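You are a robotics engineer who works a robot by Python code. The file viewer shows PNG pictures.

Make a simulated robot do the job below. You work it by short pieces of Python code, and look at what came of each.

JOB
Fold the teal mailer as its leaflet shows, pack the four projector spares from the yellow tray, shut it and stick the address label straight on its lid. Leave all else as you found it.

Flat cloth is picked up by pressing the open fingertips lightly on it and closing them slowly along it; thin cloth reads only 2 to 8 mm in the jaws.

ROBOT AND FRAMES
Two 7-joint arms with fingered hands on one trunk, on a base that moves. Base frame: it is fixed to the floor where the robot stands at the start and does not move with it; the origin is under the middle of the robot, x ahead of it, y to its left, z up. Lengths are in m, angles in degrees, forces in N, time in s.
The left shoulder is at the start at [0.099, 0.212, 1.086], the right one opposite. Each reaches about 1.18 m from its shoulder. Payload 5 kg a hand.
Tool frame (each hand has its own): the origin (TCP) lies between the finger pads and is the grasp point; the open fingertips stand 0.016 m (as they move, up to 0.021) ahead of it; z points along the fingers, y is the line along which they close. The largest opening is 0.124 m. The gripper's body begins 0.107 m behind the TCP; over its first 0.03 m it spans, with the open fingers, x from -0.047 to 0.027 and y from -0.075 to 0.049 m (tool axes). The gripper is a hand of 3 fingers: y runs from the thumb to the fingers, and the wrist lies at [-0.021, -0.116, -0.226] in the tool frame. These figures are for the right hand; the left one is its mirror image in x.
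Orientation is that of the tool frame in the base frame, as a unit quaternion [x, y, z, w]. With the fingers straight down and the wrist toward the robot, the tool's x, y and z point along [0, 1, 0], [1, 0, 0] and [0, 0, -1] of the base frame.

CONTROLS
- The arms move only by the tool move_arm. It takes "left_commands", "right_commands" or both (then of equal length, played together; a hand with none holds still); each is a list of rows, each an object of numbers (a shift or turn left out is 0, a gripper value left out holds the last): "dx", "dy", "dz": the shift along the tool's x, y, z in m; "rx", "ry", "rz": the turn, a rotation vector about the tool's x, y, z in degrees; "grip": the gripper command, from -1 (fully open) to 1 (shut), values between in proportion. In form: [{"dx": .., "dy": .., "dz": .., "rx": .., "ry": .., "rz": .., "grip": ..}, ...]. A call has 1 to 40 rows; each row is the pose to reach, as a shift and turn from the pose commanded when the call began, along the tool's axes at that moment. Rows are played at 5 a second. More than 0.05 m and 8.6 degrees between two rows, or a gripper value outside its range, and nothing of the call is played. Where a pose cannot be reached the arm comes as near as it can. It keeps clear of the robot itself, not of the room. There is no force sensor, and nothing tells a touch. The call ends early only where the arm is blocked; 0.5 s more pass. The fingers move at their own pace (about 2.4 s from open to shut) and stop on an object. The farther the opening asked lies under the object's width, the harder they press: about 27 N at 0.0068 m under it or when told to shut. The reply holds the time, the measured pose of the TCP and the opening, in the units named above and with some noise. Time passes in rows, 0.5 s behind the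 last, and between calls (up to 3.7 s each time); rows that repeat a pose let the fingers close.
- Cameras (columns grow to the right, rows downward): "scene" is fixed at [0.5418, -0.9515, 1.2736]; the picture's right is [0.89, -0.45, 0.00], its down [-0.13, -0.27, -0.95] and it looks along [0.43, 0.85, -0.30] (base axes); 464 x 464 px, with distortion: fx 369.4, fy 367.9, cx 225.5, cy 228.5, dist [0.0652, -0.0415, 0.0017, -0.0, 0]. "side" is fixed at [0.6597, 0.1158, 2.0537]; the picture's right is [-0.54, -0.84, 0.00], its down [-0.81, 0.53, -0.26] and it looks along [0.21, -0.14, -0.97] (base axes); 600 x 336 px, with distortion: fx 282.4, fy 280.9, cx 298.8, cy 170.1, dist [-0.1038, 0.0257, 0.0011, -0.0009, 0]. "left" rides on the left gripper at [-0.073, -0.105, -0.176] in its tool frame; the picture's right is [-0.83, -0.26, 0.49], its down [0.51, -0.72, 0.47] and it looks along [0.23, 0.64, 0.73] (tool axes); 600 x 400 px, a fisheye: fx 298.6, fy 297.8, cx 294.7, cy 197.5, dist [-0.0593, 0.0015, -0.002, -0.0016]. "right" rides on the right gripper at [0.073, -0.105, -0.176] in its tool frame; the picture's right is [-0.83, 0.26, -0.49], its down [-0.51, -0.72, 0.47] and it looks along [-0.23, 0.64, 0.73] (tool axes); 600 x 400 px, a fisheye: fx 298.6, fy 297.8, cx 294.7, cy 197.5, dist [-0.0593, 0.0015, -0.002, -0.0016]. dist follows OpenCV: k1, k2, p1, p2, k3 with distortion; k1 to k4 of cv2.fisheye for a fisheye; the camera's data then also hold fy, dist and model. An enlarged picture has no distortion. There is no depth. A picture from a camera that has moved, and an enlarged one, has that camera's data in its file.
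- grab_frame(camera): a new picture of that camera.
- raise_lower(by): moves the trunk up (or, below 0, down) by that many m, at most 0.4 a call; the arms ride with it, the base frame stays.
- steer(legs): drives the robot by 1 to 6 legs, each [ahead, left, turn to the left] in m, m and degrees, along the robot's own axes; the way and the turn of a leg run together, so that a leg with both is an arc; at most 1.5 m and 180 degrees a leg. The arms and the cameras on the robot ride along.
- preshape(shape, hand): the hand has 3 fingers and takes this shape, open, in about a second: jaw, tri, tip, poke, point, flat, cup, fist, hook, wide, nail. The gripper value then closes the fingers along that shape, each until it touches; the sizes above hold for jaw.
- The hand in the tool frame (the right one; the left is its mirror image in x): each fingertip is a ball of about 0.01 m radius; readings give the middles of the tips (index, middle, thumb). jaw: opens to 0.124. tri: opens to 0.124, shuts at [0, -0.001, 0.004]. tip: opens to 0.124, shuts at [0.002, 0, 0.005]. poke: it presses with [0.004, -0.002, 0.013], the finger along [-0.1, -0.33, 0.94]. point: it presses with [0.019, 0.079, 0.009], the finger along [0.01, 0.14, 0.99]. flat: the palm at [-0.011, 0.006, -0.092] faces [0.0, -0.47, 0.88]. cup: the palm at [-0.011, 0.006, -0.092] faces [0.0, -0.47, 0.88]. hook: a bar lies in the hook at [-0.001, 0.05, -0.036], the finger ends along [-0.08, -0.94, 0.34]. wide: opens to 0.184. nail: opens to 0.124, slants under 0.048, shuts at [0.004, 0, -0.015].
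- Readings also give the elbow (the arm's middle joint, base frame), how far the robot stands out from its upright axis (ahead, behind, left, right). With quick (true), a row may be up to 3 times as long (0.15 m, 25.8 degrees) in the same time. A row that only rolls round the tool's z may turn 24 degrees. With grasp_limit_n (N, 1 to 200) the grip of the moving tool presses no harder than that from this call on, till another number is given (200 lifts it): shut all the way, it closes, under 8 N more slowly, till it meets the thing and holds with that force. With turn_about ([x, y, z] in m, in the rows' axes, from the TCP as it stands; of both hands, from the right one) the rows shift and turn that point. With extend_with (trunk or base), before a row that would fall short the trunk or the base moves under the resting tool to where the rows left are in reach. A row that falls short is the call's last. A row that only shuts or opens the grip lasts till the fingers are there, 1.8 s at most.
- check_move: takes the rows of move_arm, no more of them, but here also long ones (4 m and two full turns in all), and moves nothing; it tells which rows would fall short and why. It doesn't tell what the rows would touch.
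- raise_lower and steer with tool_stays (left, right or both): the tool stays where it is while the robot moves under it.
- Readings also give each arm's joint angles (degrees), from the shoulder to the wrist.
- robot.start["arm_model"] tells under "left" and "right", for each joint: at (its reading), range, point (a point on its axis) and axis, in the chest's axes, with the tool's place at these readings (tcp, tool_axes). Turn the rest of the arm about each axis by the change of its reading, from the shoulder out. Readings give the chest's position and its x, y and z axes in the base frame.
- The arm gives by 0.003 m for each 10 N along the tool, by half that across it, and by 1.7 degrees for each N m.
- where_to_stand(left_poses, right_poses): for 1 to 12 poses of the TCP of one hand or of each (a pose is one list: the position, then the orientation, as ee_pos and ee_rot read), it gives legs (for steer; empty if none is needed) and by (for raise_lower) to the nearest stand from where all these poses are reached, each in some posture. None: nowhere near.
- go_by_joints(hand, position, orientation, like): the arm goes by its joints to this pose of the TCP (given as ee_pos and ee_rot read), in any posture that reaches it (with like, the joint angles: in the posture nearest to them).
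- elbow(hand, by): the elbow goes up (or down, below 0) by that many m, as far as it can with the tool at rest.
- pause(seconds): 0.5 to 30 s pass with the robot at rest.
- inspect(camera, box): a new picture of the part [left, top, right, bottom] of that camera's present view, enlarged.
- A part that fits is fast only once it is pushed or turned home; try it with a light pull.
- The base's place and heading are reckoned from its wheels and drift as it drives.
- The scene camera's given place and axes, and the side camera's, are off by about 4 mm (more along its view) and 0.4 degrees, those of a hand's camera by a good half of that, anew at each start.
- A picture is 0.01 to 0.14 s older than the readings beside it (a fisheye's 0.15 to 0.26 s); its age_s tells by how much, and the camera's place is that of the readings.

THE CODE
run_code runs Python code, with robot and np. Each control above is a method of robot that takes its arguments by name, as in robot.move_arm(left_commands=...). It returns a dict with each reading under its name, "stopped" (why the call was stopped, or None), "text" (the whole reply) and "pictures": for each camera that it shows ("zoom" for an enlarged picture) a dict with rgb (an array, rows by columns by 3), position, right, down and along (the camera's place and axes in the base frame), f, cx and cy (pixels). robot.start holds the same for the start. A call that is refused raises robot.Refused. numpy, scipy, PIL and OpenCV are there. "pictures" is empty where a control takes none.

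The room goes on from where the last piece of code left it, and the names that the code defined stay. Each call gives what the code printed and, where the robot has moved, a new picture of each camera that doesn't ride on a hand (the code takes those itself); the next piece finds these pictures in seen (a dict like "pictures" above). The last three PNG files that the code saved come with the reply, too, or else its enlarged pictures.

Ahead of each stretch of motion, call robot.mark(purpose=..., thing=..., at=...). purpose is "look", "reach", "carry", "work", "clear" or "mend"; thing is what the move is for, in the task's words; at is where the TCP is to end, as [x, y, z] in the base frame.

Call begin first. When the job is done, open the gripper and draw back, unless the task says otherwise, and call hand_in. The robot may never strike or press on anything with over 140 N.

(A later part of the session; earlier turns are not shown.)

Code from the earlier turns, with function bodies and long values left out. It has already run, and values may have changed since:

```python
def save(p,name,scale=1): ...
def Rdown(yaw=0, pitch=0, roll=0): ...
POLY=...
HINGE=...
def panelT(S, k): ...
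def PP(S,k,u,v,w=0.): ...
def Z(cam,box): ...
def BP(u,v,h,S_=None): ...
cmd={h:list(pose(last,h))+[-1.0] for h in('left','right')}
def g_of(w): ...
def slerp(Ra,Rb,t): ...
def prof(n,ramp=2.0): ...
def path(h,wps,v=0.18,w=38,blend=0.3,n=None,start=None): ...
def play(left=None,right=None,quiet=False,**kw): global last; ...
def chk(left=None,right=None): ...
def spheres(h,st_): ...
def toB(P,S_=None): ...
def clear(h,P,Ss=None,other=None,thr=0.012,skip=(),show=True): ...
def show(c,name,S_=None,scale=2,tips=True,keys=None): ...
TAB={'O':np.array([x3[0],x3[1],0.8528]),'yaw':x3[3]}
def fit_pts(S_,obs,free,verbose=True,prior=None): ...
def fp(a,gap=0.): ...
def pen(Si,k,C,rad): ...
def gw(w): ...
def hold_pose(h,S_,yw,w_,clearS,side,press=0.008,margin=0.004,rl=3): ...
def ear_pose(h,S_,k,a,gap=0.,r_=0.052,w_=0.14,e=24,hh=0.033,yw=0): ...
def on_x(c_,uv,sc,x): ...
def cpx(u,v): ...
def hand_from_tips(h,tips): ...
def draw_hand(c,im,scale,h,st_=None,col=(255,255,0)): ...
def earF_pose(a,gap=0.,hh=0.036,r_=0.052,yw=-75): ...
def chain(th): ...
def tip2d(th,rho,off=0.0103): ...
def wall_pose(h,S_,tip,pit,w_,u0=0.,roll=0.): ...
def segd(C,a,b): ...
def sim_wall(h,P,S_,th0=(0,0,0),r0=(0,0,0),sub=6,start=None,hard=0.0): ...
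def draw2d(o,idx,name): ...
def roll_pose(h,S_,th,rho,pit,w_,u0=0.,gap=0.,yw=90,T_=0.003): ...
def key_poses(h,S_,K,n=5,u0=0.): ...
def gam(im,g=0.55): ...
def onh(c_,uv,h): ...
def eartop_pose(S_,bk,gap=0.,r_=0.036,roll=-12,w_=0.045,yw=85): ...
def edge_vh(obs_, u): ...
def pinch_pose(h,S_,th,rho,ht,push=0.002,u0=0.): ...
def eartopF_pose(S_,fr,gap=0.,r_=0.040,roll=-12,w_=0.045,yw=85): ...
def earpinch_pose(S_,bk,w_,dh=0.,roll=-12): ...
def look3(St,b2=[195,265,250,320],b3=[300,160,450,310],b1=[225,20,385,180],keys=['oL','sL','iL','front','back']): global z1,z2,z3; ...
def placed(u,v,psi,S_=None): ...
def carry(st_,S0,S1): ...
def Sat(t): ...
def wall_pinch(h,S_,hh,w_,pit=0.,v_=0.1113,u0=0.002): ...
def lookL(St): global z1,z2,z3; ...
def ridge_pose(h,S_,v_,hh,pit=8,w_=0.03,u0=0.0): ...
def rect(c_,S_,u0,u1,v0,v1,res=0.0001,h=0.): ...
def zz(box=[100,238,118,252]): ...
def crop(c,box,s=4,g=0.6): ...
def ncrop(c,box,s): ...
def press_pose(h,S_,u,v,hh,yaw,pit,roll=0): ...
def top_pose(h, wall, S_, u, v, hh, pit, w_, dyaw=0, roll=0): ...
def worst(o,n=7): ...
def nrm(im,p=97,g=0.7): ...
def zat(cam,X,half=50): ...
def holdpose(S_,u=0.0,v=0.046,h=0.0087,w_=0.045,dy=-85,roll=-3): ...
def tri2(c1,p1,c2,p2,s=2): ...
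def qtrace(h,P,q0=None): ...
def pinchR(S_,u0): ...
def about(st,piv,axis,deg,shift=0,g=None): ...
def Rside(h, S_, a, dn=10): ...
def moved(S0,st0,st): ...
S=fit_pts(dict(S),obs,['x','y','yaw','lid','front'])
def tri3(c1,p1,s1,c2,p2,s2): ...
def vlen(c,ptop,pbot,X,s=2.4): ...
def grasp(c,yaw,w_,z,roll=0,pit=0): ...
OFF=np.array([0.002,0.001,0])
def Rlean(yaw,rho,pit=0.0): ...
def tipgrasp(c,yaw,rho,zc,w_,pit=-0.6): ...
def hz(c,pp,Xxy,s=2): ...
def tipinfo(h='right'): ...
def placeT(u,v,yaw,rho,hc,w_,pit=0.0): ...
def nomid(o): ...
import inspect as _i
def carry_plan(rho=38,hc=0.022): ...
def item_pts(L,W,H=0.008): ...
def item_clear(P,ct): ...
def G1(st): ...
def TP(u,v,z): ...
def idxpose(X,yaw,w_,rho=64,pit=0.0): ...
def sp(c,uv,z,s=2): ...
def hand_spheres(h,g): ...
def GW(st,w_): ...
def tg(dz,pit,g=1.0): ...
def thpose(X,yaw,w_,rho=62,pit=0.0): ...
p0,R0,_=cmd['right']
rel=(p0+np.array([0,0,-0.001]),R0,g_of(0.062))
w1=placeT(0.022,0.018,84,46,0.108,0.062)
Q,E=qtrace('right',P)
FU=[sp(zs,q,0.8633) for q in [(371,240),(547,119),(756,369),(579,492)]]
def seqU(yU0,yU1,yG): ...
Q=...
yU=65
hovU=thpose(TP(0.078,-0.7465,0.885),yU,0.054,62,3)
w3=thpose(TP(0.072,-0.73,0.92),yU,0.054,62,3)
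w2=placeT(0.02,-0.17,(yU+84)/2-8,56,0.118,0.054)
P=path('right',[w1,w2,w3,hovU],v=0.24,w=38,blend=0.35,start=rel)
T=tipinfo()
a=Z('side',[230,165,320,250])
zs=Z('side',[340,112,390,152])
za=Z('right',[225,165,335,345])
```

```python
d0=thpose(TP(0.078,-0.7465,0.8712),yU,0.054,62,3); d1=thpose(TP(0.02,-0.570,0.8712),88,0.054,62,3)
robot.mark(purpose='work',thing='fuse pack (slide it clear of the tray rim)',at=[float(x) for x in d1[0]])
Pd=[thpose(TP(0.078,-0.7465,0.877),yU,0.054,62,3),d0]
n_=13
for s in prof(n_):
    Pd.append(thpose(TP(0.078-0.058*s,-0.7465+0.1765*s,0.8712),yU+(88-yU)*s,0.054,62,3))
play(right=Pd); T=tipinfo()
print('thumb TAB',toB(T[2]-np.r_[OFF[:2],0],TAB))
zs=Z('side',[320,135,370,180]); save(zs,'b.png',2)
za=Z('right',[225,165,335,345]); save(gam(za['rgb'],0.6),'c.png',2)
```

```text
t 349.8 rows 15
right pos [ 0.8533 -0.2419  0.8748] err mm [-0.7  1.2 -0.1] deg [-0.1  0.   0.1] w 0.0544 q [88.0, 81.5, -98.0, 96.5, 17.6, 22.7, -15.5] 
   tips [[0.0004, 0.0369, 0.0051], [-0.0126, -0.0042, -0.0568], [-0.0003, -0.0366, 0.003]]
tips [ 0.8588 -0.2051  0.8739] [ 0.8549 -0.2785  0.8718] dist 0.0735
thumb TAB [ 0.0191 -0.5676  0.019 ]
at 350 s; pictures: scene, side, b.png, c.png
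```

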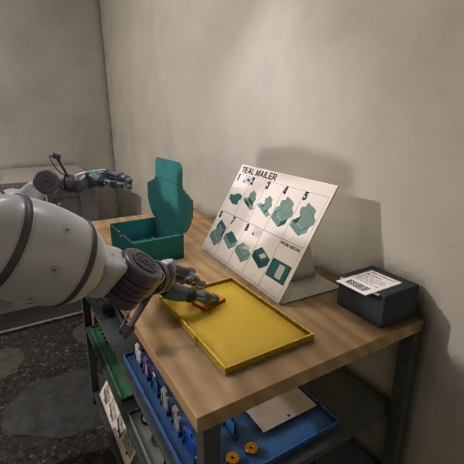

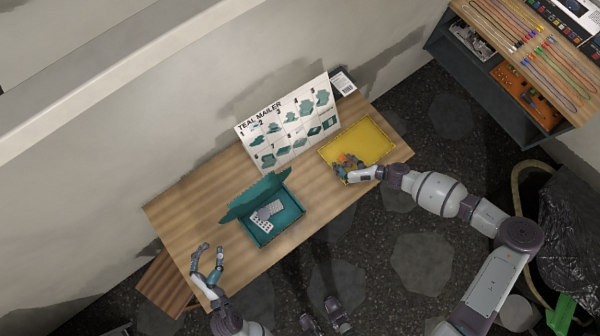

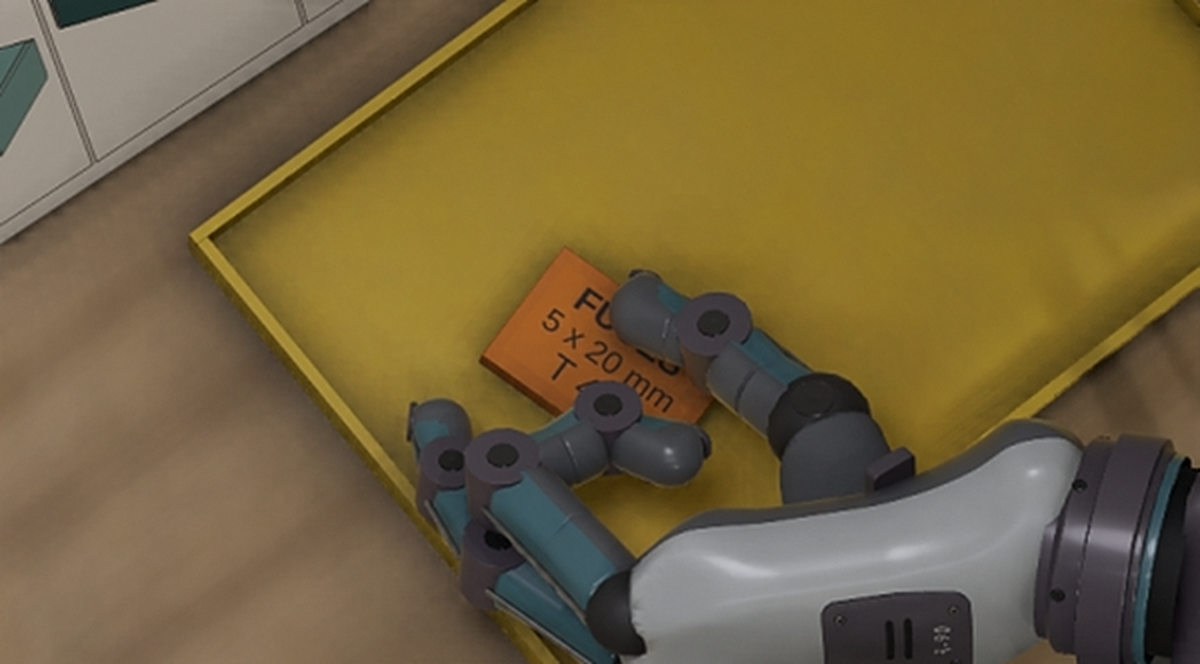

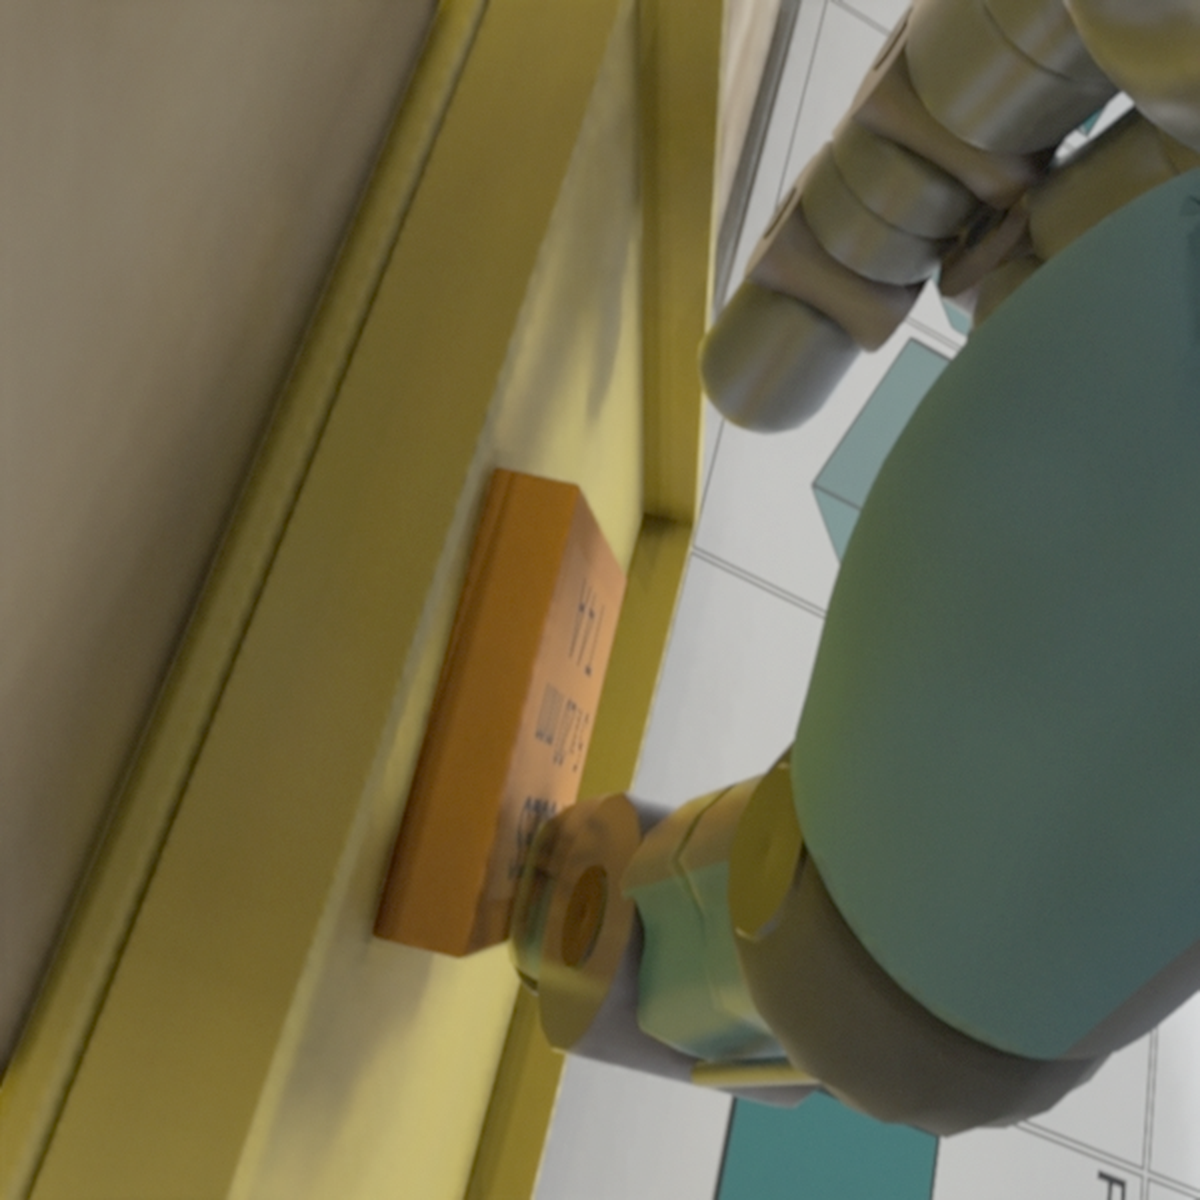

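```python
A,B,C_,D_=[sp(zs,q,0.8628) for q in [(483,354),(567,246),(560,411),(713,403)]]
d=(C_-A)/np.linalg.norm(C_-A); e=(A-B)/np.linalg.norm(A-B)
y1_=np.degrees(np.arctan2(-d[1],-d[0])); y2_=np.degrees(np.arctan2(e[1],e[0]))-90; print(y1_,y2_,np.linalg.norm(A-B),(D_-B)@d)
yy=(y1_+y2_)/2; d=-np.array([np.cos(np.radians(yy)),np.sin(np.radians(yy)),0])
cU=((A+B)/2+d*0.0634/2)[:2]+OFF[:2]; print(toB(np.r_[cU-OFF[:2],0],TAB))
cc=cU; yG=yy+90; RH=64; ZT=0.8641
gr=tg(0,-0.5,g_of(0.054))
print(worst(clear('right',[tg(-0.004,1.2,g_of(0.043))],S,thr=0.03,skip=('tray',),show=False),10))
C,rad,nm=spheres('right',gr); Ct=toB(C-np.r_[OFF[:2],0],TAB)
for n_ in ['idxT','idx3','idx2','thT','th3','th2','th1']:
    I=[i for i,x in enumerate(nm) if x==n_]; print(n_,np.round(Ct[I],3).tolist())
Pc=path('right',[(gr[0]+np.array([-0.005,0.05,0.055]),gr[1],1.0),placeT(0.018,-0.15,yG-6,64,0.104,0.05),placeT(0.022,-0.045,yG-7,62,0.106,0.05),placeT(0.025,-0.04,98,42,0.024,0.05)],v=0.24,start=gr)
Q,E=qtrace('right',[gr]+Pc); print(np.round(Q[::2]),E.max())
print(worst(clear('right',[GW(s,0.043) for s in Pc],S,thr=0.03,skip=('tray',),show=False),10))
```

```text
18.01828346117675 18.620508744134014 0.043877338139806966 0.06423353569104089
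[ 0.0142 -0.5548 -0.8528]
table/thT -0@0, table/idxT 1@0, table/idx3 3@0, table/idx2 3@0, table/cam 3@0, table/th3 5@0, table/th2 8@0, table/idx1 14@0, table/th1 19@0, table/stalk 20@0
idxT [[0.006, -0.52, 0.011]]
idx3 [[-0.003, -0.517, 0.013]]
idx2 [[-0.041, -0.516, 0.027], [-0.031, -0.515, 0.023], [-0.022, -0.515, 0.019], [-0.012, -0.514, 0.016]]
thT [[0.024, -0.592, 0.013]]
th3 [[0.014, -0.6, 0.018]]
th2 [[-0.031, -0.614, 0.041], [-0.019, -0.612, 0.035], [-0.007, -0.61, 0.03], [0.005, -0.609, 0.024]]
th1 [[-0.077, -0.612, 0.063], [-0.065, -0.613, 0.057], [-0.054, -0.613, 0.052], [-0.042, -0.613, 0.047], [-0.031, -0.614, 0.041]]
[[  92.   77. -102.   81.    0.   49.  -10.]
 [  93.   79. -102.   84.   -1.   47.   -8.]
 [  95.   80. -102.   88.   -3.   45.   -6.]
 [  98.   81. -102.   95.   -6.   39.   -1.]
 [ 100.   79. -102.  104.   -8.   29.    3.]
 [ 103.   75. -105.  111.  -11.   18.    8.]
 [ 109.   68. -112.  117.  -12.    5.   14.]
 [ 123.   57. -130.  114.   -5.    1.   22.]
 [ 126.   51. -136.  111.   -1.    3.   27.]] 1.0687206746507448e-05
iR/th1 -1@14, sR/th1 -1@14, iR/th2 5@13, sR/th2 5@13, oR/th1 5@14, table/idxT 9@0, eFR/th1 9@15, table/thT 10@0, table/idx3 10@0, table/idx2 11@0
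at 350 s; pictures: none, as the robot has not moved
```

```python
RH=62.5
robot.mark(purpose='reach',thing='fuse pack (projector spare)',at=[float(x) for x in tg(0,-0.5)[0]])
p0,R0,g_=cmd['right']
P=path('right',[(p0+np.array([0,-0.003,0.006]),slerp(R0,tg(0,0)[1],0.15),g_),tg(0.014,0,g_),tg(0,-0.5,g_)],v=0.07,w=32,blend=0.3)
print(len(P),[round(s[0][2],4) for s in P])
play(right=P); T=tipinfo()
print('mid',(T[0]+T[2])/2,cc)
play(right=[tg(0,-0.5)],grasp_limit_n=1.8); T=tipinfo()
zs=Z('side',[325,145,360,172]); save(zs,'b.png',2)
za=Z('right',[225,165,335,345]); save(gam(za['rgb'],0.6),'c.png',2)
```

```text
6 [np.float64(0.8802), np.float64(0.8809), np.float64(0.8809), np.float64(0.8795), np.float64(0.87), np.float64(0.8668)]
t 351.4 rows 6
right pos [ 0.8455 -0.2671  0.8683] err mm [-0.7 -0.2  1.5] deg [ 0.1 -0.1 -0.1] w 0.0552 q [95.1, 77.5, -105.1, 81.7, -0.3, 48.7, -8.4] 
   tips [[0.0004, 0.0369, 0.0051], [-0.0126, -0.0042, -0.0568], [-0.0005, -0.0376, 0.0036]]
tips [ 0.8381 -0.2307  0.8653] [ 0.8605 -0.3018  0.8674] dist 0.0745
mid [ 0.8493 -0.2662  0.8664] [ 0.8491 -0.266 ]
t 352.9 rows 1
right pos [ 0.8451 -0.267   0.8687] err mm [-1.1 -0.1  1.9] deg [ 0.2 -0.1 -0.2] w 0.0397 q [95.1, 77.5, -105.1, 81.8, -0.3, 48.6, -8.4] 
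   tips [[0.0011, 0.03, 0.0045], [-0.0127, -0.0044, -0.0611], [-0.0003, -0.0311, 0.0038]]
tips [ 0.8391 -0.2374  0.8655] [ 0.8581 -0.2955  0.8674] dist 0.0611
at 353 s; pictures: scene, side, b.png, c.png
```

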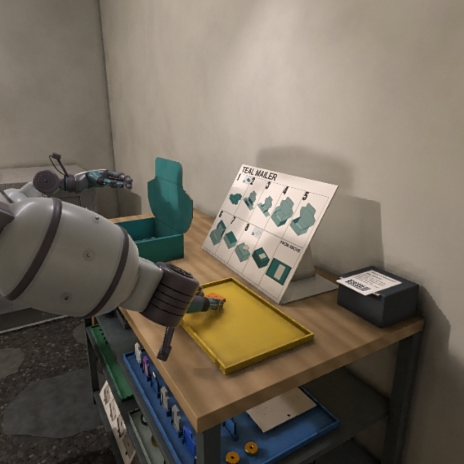

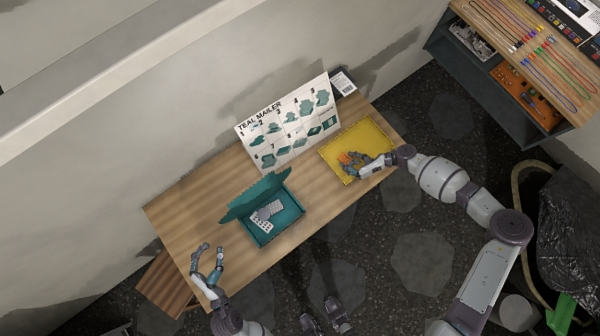

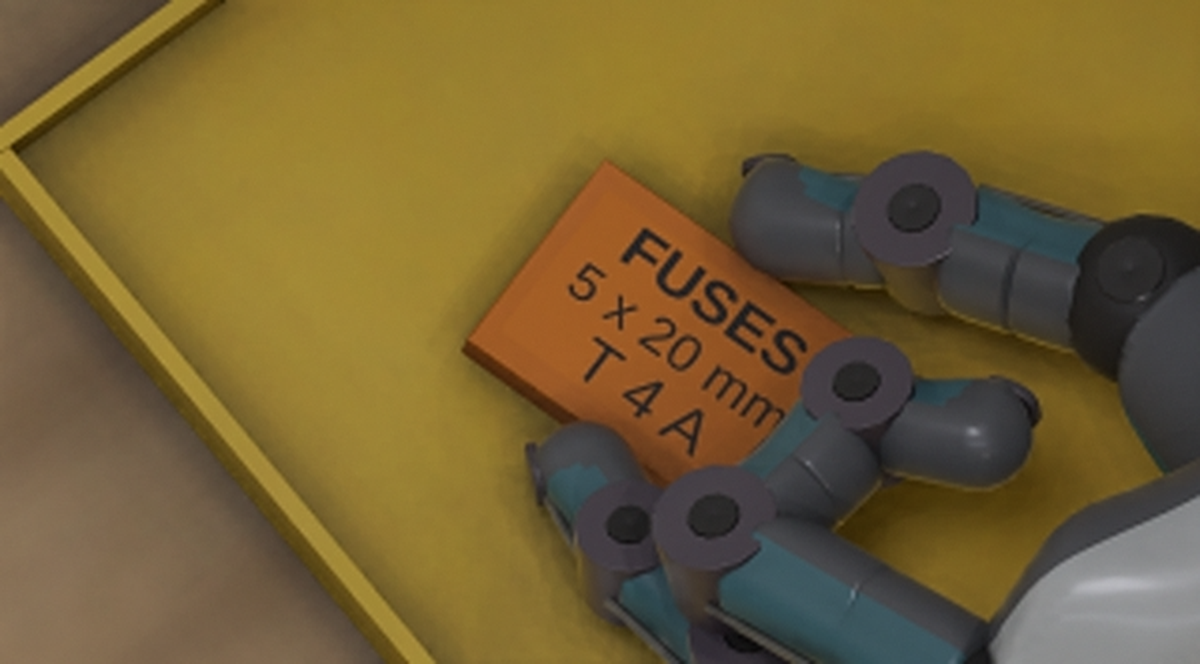

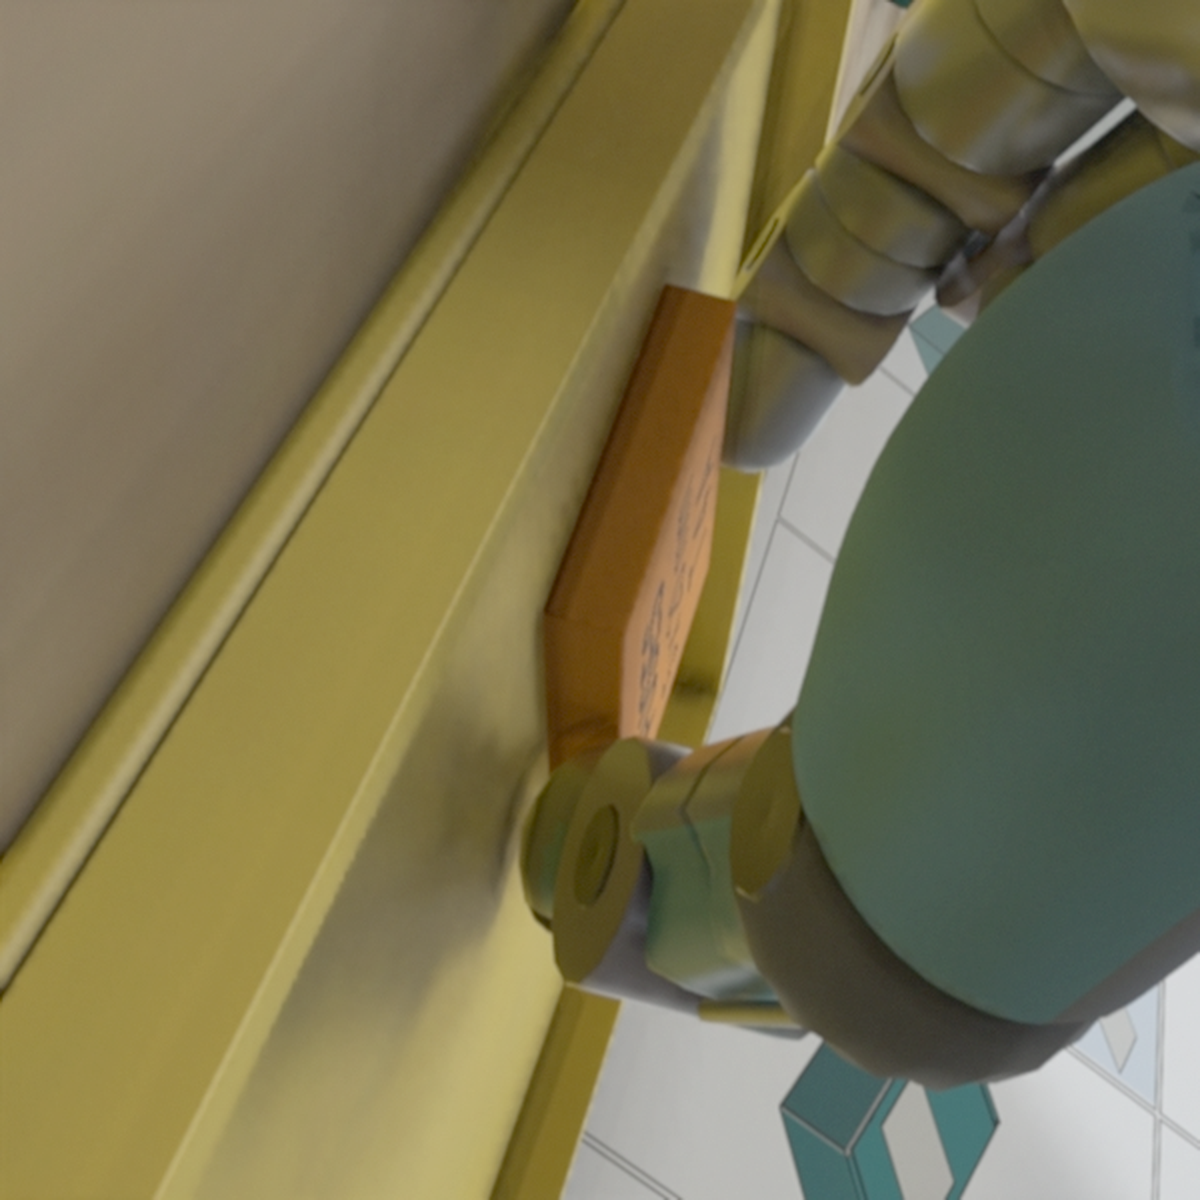

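```python
robot.mark(purpose='carry',thing='fuse pack (projector spare)',at=[float(x) for x in placeT(0.027,-0.034,96,42,0.027,0.05)[0]])
play(right=[tg(-0.003,0.5),tg(-0.007,1.3),tg(-0.0105,1.6),tg(-0.0105,1.6)]); T=tipinfo()
za=Z('right',[225,165,335,345]); save(gam(za['rgb'],0.6),'a.png',2)
```

```text
t 353.9 rows 4
right pos [ 0.8453 -0.2663  0.8635] err mm [-0.9  0.7  7.2] deg [ 0.4 -0.4 -0.4] w 0.0415 q [93.7, 76.7, -104.6, 80.0, 2.1, 50.7, -9.1] 
   tips [[0.0011, 0.03, 0.0045], [-0.0127, -0.0044, -0.0611], [-0.0023, -0.0319, 0.0032]]
tips [ 0.8394 -0.2366  0.8614] [ 0.8589 -0.2954  0.8631] dist 0.062
at 354 s; pictures: scene, side, a.png
```

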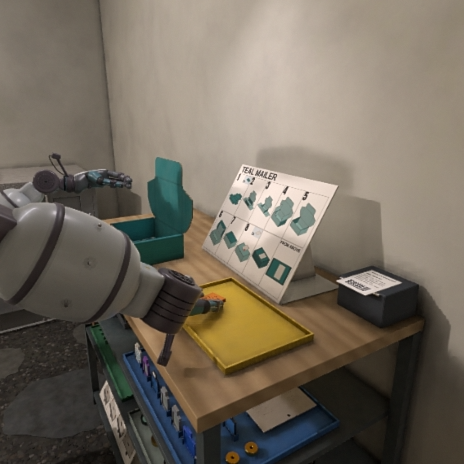

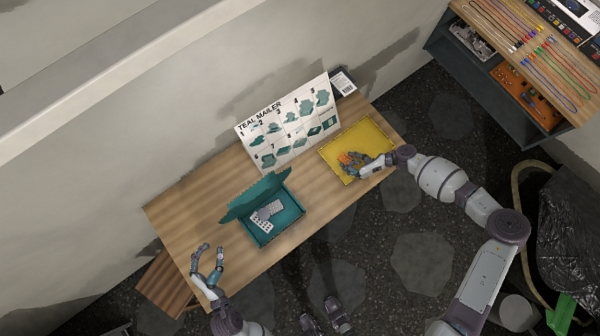

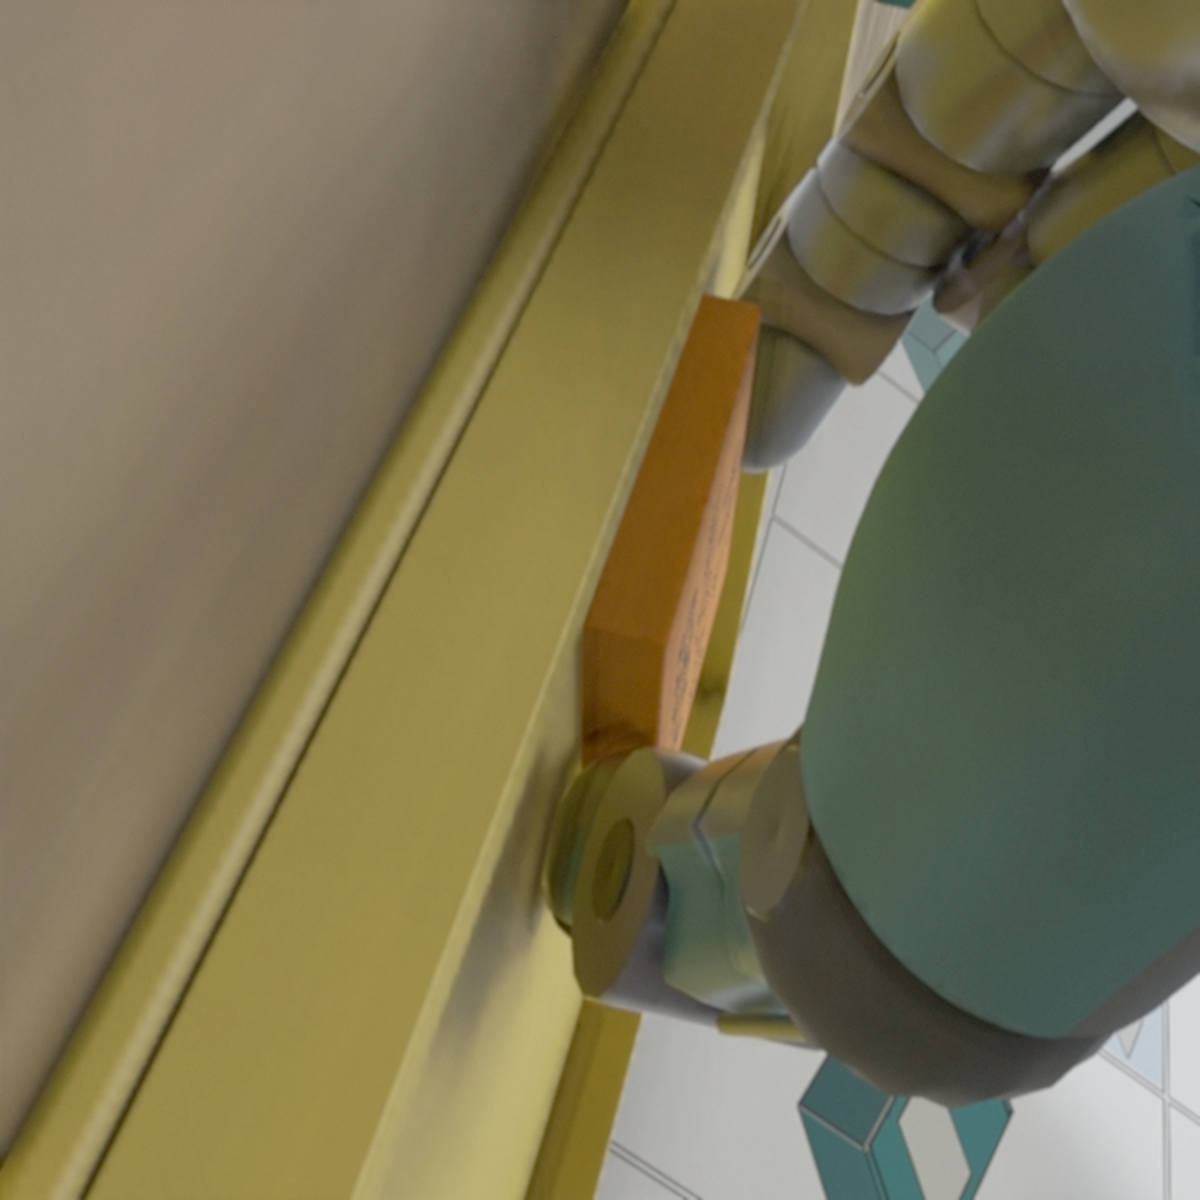

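```python
lift=[tg(-0.003,0.8),tg(0.006,0.2)]
st0=lift[-1]
_c=cmd['right']; cmd['right']=list(tg(0,0)); ct=item_pts(0.0437,0.0634,0.0082); cmd['right']=_c
w1=(st0[0]+np.array([-0.002,0.012,0.035]),st0[1],1.0)
w1b=G1(placeT(0.014,-0.15,101,62.5,0.102,0.05))
w2=G1(placeT(0.022,-0.036,99,61,0.104,0.05))
w3=G1(placeT(0.026,-0.033,96,46,0.06,0.05,-2))
w4=G1(placeT(0.028,-0.034,95,42,0.0275,0.05,0))
P=path('right',[w1,w1b,w2,w3,w4],v=0.24,w=34,blend=0.35,start=st0)
Pm=[GW(st,0.043) for st in P]
print(len(P),worst(clear('right',Pm,S,other=[cmd['left']],thr=0.03,skip=('tray','table'),show=False),14))
print(worst(clear('right',[GW(w4,0.051)],S,thr=0.03,show=False),8))
print(item_clear(P,ct))
Q,E=qtrace('right',lift+P); print(np.round(Q[::2]),E.max(), np.round(np.abs(np.diff(Q,axis=0)).max(0)))
print(np.round([toB(s[0],S) for s in P],3))
```

```text
13 iR/th1 7@12, sR/th1 7@12, iR/th2 14@12, oR/th1 14@12, sR/th2 14@12, eFR/th1 18@12, base/idxT 18@12, iR/idxT 18@6, sR/idxT 18@6, eBR/th2 18@12, base/thT 19@12, oR/idxT 19@6, oR/th2 20@12, iR/idx3 20@6
sR/th1 6@0, iR/th1 6@0, iR/th2 11@0, oR/th1 12@0, sR/th2 12@0, eBR/th2 15@0, eFR/th1 16@0, oR/th2 17@0
tray 15@0, oR 19@6, sR 19@6, iR 19@6, back 14@12, lid 19@9, table 11@12, base 9@12
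[[  94.   77. -105.   80.    1.   50.   -9.]
 [  97.   79. -105.   84.   -3.   48.   -5.]
 [ 100.   80. -105.   96.   -6.   37.    1.]
 [ 103.   78. -106.  106.  -10.   25.    7.]
 [ 108.   73. -110.  114.  -13.   12.   13.]
 [ 113.   64. -117.  119.  -10.   -2.   16.]
 [ 128.   53. -135.  116.    0.   -4.   23.]
 [ 126.   50. -136.  112.    3.   -1.   25.]] 5.926782819953076e-06 [ 9.  5. 10.  6.  6.  7.  3.]
[[-0.005 -0.397  0.042]
 [-0.003 -0.36   0.062]
 [-0.    -0.315  0.071]
 [ 0.003 -0.271  0.08 ]
 [ 0.006 -0.226  0.089]
 [ 0.009 -0.182  0.098]
 [ 0.012 -0.137  0.104]
 [ 0.015 -0.091  0.106]
 [ 0.019 -0.046  0.105]
 [ 0.021 -0.035  0.087]
 [ 0.023 -0.034  0.069]
 [ 0.025 -0.034  0.042]
 [ 0.026 -0.034  0.031]]
at 354 s; pictures: none, as the robot has not moved
```

```python
play(right=lift+P); T=tipinfo()
a=Z('side',[230,165,320,250]); save(a,'a.png',2)
```

```text
t 357.4 rows 15
right pos [0.8442 0.106  0.8852] err mm [1.3 0.9 1.3] deg [ 0.1  0.  -0.2] w 0.0414 q [126.1, 50.4, -135.8, 111.9, 1.6, -1.1, 27.2] 
   tips [[0.0011, 0.03, 0.0045], [-0.0127, -0.0044, -0.0611], [-0.0002, -0.0314, 0.0033]]
tips [0.8411 0.1359 0.8811] [0.852  0.0755 0.8829] dist 0.0614
at 357 s; pictures: scene, side, a.png
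```

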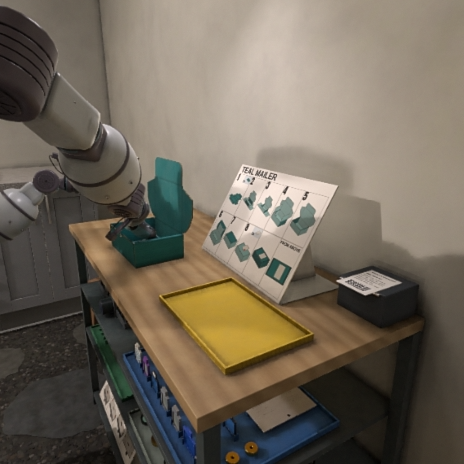

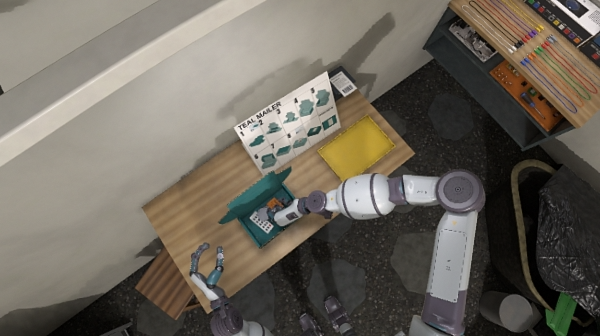

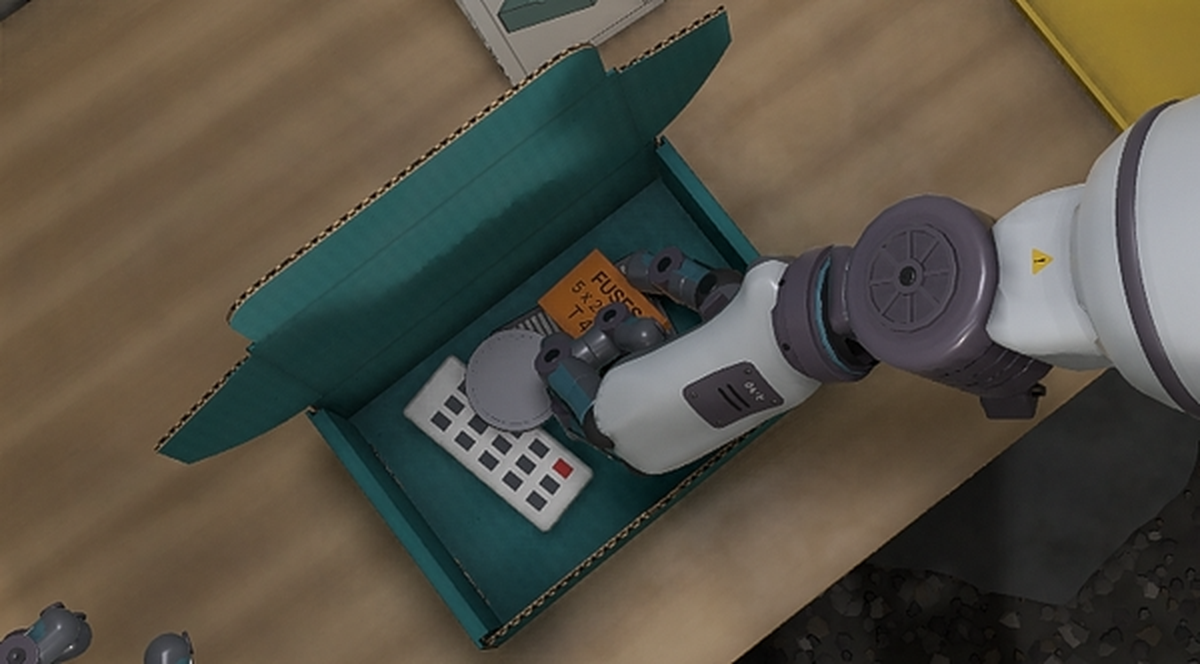

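```python
zl=Z('scene',[200,210,262,272]); save(zl,'a.png',2)
zc=Z('scene',[100,145,210,255]); save(zc,'b.png',2)
for k in ['back','lid','tuck','fL','fR','front']: print(k,np.round(np.array(POLY[k]),4).tolist(), HINGE.get(k))
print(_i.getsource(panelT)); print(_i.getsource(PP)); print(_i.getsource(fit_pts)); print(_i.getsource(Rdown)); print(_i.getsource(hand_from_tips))
```

```text
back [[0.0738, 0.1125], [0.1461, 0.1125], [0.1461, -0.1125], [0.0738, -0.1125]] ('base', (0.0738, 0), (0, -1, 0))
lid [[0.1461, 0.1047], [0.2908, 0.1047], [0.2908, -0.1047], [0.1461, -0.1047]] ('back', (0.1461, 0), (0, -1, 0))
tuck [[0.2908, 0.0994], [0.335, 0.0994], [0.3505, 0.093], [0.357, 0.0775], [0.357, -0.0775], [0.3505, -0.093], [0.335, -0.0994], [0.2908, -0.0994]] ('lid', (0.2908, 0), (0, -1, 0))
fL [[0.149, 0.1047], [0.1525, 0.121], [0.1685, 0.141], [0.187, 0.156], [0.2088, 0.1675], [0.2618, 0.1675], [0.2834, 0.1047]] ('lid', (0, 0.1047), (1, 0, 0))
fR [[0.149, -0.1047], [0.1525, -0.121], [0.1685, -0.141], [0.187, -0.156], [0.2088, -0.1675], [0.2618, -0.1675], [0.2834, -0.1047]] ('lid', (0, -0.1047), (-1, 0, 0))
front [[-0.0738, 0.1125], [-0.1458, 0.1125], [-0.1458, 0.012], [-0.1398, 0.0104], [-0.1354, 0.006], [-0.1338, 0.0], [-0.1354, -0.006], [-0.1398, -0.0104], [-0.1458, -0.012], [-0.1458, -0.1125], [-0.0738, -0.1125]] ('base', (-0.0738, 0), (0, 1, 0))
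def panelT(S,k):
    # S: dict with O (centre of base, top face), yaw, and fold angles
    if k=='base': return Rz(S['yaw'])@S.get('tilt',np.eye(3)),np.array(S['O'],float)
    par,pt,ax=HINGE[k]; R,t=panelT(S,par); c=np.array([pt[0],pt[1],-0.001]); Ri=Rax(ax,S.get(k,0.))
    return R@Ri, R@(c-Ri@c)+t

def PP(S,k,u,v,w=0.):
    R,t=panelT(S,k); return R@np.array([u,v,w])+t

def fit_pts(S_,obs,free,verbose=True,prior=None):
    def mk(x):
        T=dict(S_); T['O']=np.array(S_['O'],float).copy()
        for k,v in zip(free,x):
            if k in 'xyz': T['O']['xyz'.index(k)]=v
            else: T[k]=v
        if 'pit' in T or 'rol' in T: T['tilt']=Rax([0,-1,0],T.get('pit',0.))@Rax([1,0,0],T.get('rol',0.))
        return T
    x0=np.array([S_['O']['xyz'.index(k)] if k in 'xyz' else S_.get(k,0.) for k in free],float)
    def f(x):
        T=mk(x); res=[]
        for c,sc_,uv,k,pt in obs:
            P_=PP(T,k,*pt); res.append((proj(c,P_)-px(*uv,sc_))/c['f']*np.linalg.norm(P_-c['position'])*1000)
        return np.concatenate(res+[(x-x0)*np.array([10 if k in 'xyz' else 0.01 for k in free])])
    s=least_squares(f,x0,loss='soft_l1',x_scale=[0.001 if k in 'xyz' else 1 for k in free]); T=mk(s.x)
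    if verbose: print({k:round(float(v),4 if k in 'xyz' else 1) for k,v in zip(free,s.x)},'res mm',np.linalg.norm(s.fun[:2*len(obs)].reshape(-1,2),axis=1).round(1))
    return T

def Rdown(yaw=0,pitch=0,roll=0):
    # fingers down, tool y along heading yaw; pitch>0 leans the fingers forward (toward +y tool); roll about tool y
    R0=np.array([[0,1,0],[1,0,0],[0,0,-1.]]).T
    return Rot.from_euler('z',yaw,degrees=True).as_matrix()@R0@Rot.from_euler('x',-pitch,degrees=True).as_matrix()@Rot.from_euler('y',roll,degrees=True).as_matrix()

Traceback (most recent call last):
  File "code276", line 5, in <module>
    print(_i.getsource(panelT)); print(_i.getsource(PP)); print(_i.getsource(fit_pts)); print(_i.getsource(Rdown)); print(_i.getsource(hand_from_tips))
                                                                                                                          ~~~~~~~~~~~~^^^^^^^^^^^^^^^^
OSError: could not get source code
at 357 s; pictures: a.png, b.png
```

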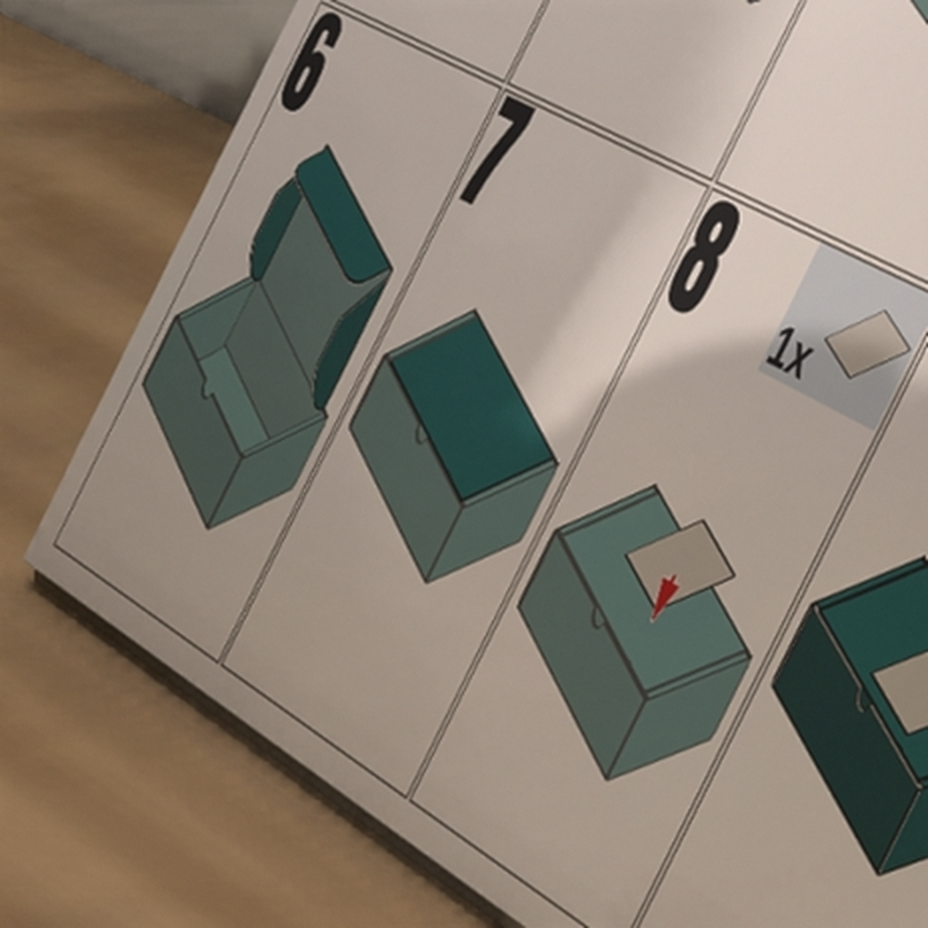

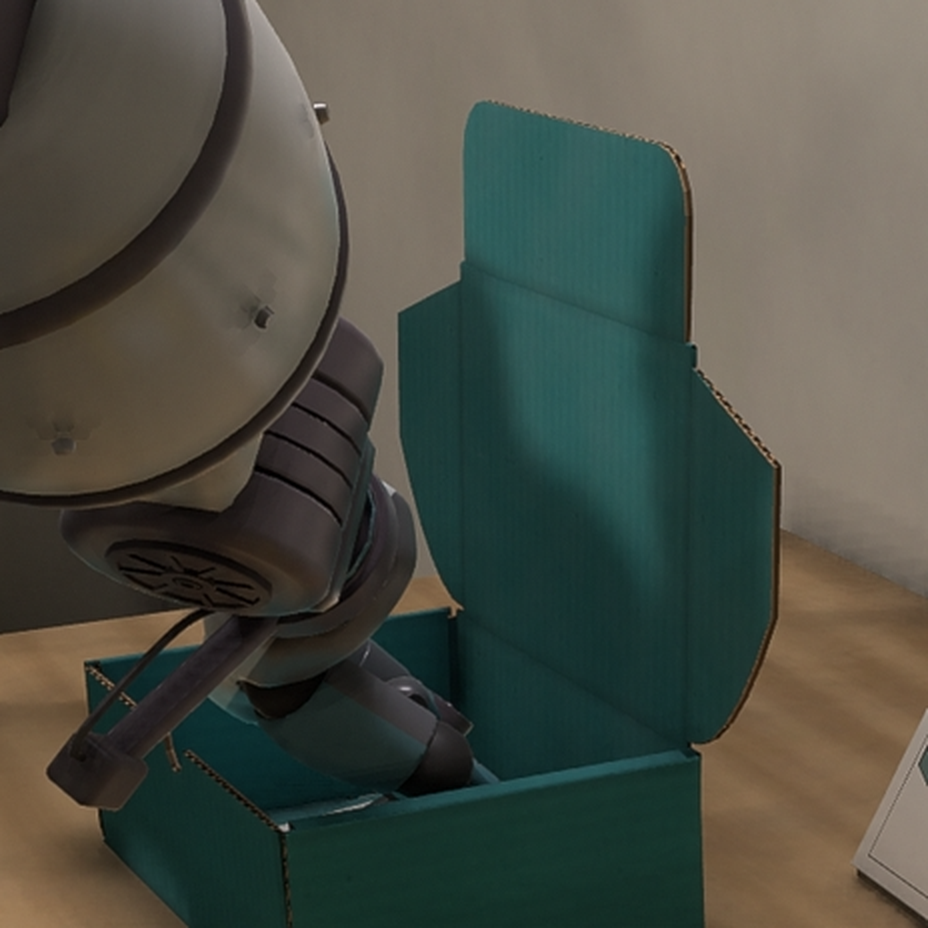

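```python
zc=Z('scene',[100,145,210,275]); show(zc,'a.png',S,2,keys=['lid','tuck','fL','fR','back','oR','front'])
zs=Z('side',[210,160,320,250]); show(zs,'b.png',S,2,keys=['lid','tuck','fL','fR','back','oR','oL','front'])
for k,pt in [('lid',(0.1461,0,-0.001)),('lid',(0.2908,0,-0.001)),('tuck',(0.357,0,-0.001))]: print(k,toB(PP(S,k,*pt),S))
```

```text
lid [0.0775 0.     0.0712]
lid [0.0834 0.     0.2158]
tuck [ 0.0862 -0.      0.2819]
at 357 s; pictures: a.png, b.png
```

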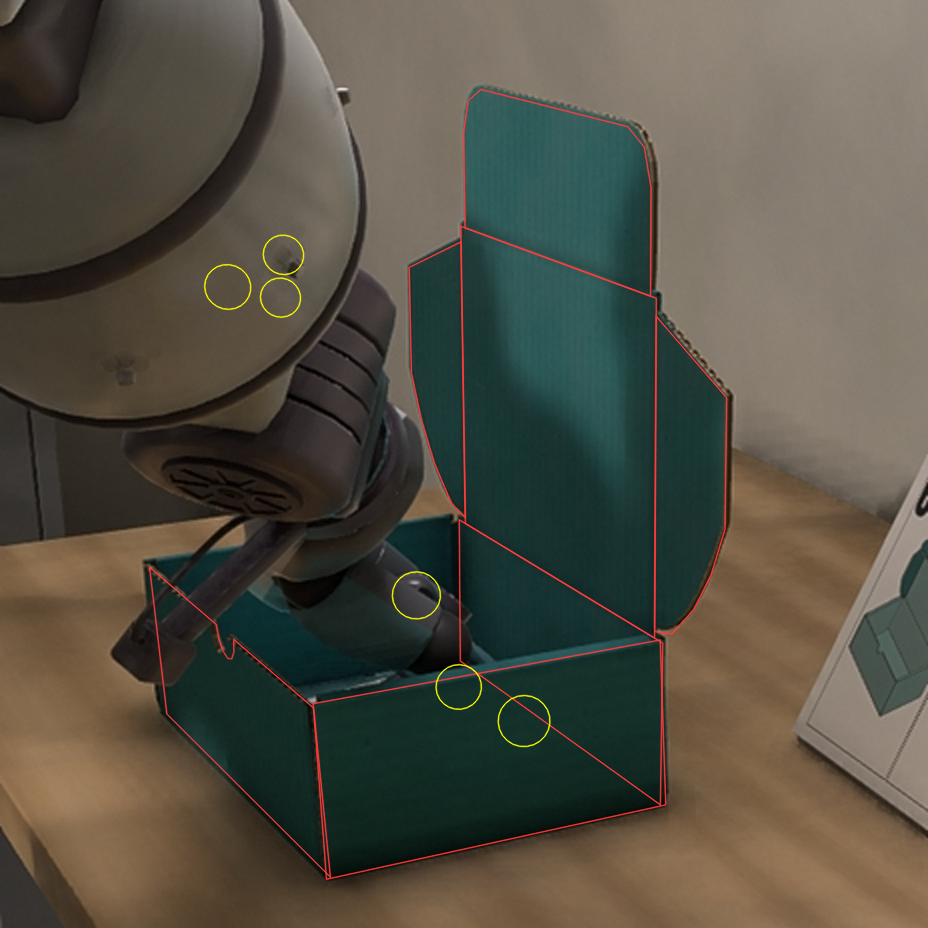

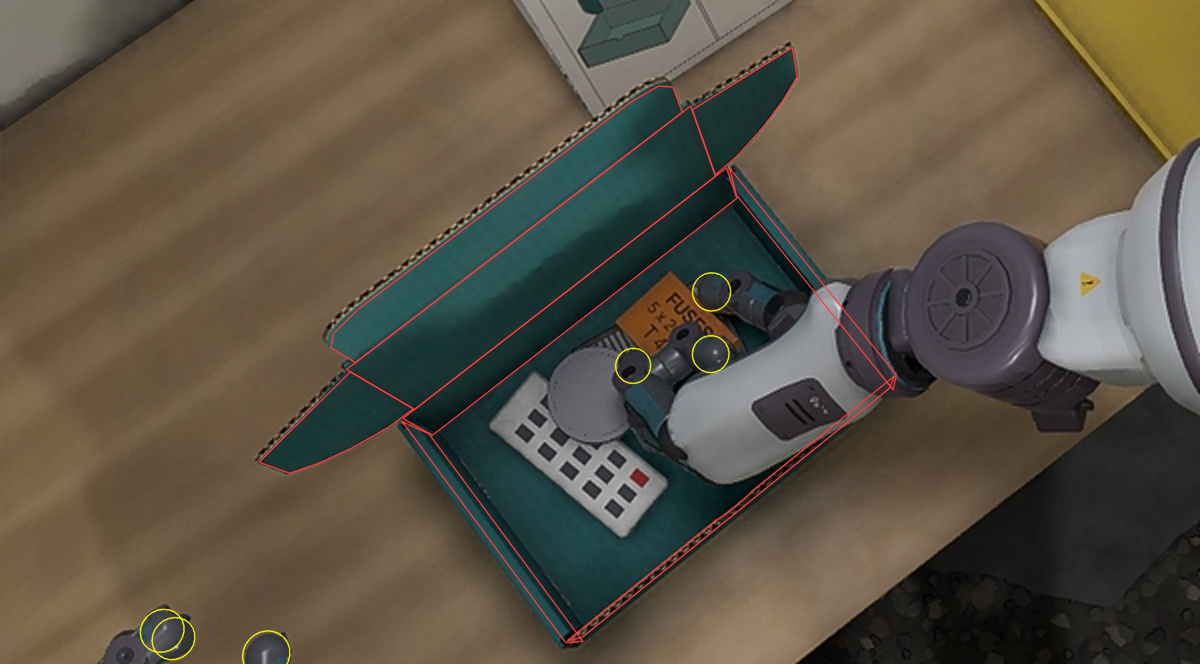

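```python
def robf(S_):
    T_=dict(S_); T_['O']=np.array(S_['O'])+np.r_[OFF[:2],0]; return T_
SR=robf(S)
def Slid(S_,th1,th2=None,fl=None):
    T_=dict(S_); T_['lid']=th1+(90-S_['back'])
    if th2 is not None: T_['tuck']=th2
    if fl is not None: T_['fL']=T_['fR']=fl
    return T_
def tuckpose(th1,th2,pitch,g,s=0.053,v=0.0,back=0.0):
    T_=Slid(SR,th1,th2); X=PP(T_,'tuck',0.2908+s,v,-0.001); R=Rdown(SR['yaw'],pitch,0)
    return (X-R@np.array([0.001,-0.0005,0.004+back]),R,g)
KT=[(-2.4,0,28),(-3,15,36),(-4,35,50),(-6,60,64),(-9,90,76),(-12,112,83),(-14,127,86)]
def interpK(K,n):
    K=np.array(K,float); c=np.r_[0,np.cumsum(np.abs(np.diff(K[:,1])))]; return np.array([[np.interp(s*c[-1],c,K[:,j]) for j in range(K.shape[1])] for s in prof(n)])
KK=interpK(KT,14)
PT_=[tuckpose(a,b,c,1.0) for a,b,c in KK]; SsT=[Slid(SR,a,b) for a,b,c in KK]
print(worst(clear('right',[GW(s,0.003) for s in PT_],SsT,other=[cmd['left']],thr=0.03,show=False),14))
p0,R0,_=cmd['right']
rel=(p0+np.array([0,0,-0.002]),R0,g_of(0.052))
w1=GW(placeT(0.012,-0.03,88,42,0.115,0.05),0.052)
w2=(BP(-0.02,-0.02,0.26,SR),slerp(w1[1],Rdown(SR['yaw'],28,0),0.62),g_of(0.044))
w3=tuckpose(-2.4,0,28,g_of(0.04),back=0.065)
w4=tuckpose(-2.4,0,28,g_of(0.04))
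P=path('right',[w1,w2,w3,w4],v=0.2,w=40,blend=0.35,start=rel)
print(len(P),worst(clear('right',P,SR,other=[cmd['left']],thr=0.03,show=False),14))
Q,E=qtrace('right',P+PT_); print(np.round(Q[::2]),E.max(), np.round(np.abs(np.diff(Q,axis=0)).max(0)))
print(np.round([toB(s[0],SR) for s in P[::2]+PT_[::2]],3))
```

```text
tuck/thT -1@13, tuck/idxT -1@13, tuck/idx3 1@0, tuck/th3 3@13, tuck/idx2 4@0, tuck/th2 12@13, tuck/mid2 24@6, tuck/idx1 29@0, lid/thT 30@13
17 iR/th2 11@0, sR/th2 11@0, iR/th1 13@0, sR/th1 13@0, tuck/idxT 13@15, eBR/th2 15@0, tuck/thT 16@16, oR/th2 17@0, tuck/idx3 18@16, oR/th1 18@0, iR/th3 19@0, tuck/idx2 21@16, eFR/th2 22@0, eFR/th1 23@0
[[ 129.   50. -137.  114.    3.   -3.   27.]
 [ 139.   52. -140.  122.   16.  -11.   25.]
 [ 137.   57. -132.  127.   20.  -20.   32.]
 [ 134.   61. -124.  131.   20.  -31.   44.]
 [ 133.   61. -118.  135.   21.  -42.   56.]
 [ 132.   59. -113.  135.   24.  -53.   69.]
 [ 132.   54. -109.  132.   29.  -62.   81.]
 [ 130.   49. -106.  126.   30.  -68.   90.]
 [ 127.   48. -108.  124.   26.  -66.   91.]
 [ 123.   50. -108.  128.   13.  -69.   97.]
 [ 117.   51. -110.  131.  -11.  -76.  104.]
 [ 111.   50. -113.  131.  -30.  -82.  109.]
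 [ 106.   48. -116.  127.  -44.  -86.  113.]
 [ 103.   46. -117.  123.  -54.  -91.  117.]
 [ 100.   44. -118.  117.  -61.  -94.  120.]
 [  99.   43. -119.  114.  -63.  -95.  121.]] 9.55373073863704e-06 [ 6.  3.  4.  4. 12.  6.  6.]
[[ 0.021 -0.034  0.048]
 [ 0.007 -0.03   0.121]
 [-0.001 -0.027  0.163]
 [-0.008 -0.024  0.202]
 [-0.015 -0.021  0.24 ]
 [-0.003 -0.016  0.274]
 [ 0.028 -0.008  0.306]
 [ 0.067 -0.001  0.306]
 [ 0.084 -0.001  0.273]
 [ 0.08  -0.001  0.272]
 [ 0.064 -0.001  0.268]
 [ 0.052 -0.001  0.258]
 [ 0.045 -0.001  0.244]
 [ 0.044 -0.001  0.227]
 [ 0.049 -0.001  0.209]
 [ 0.058 -0.001  0.194]]
at 357 s; pictures: none, as the robot has not moved
```

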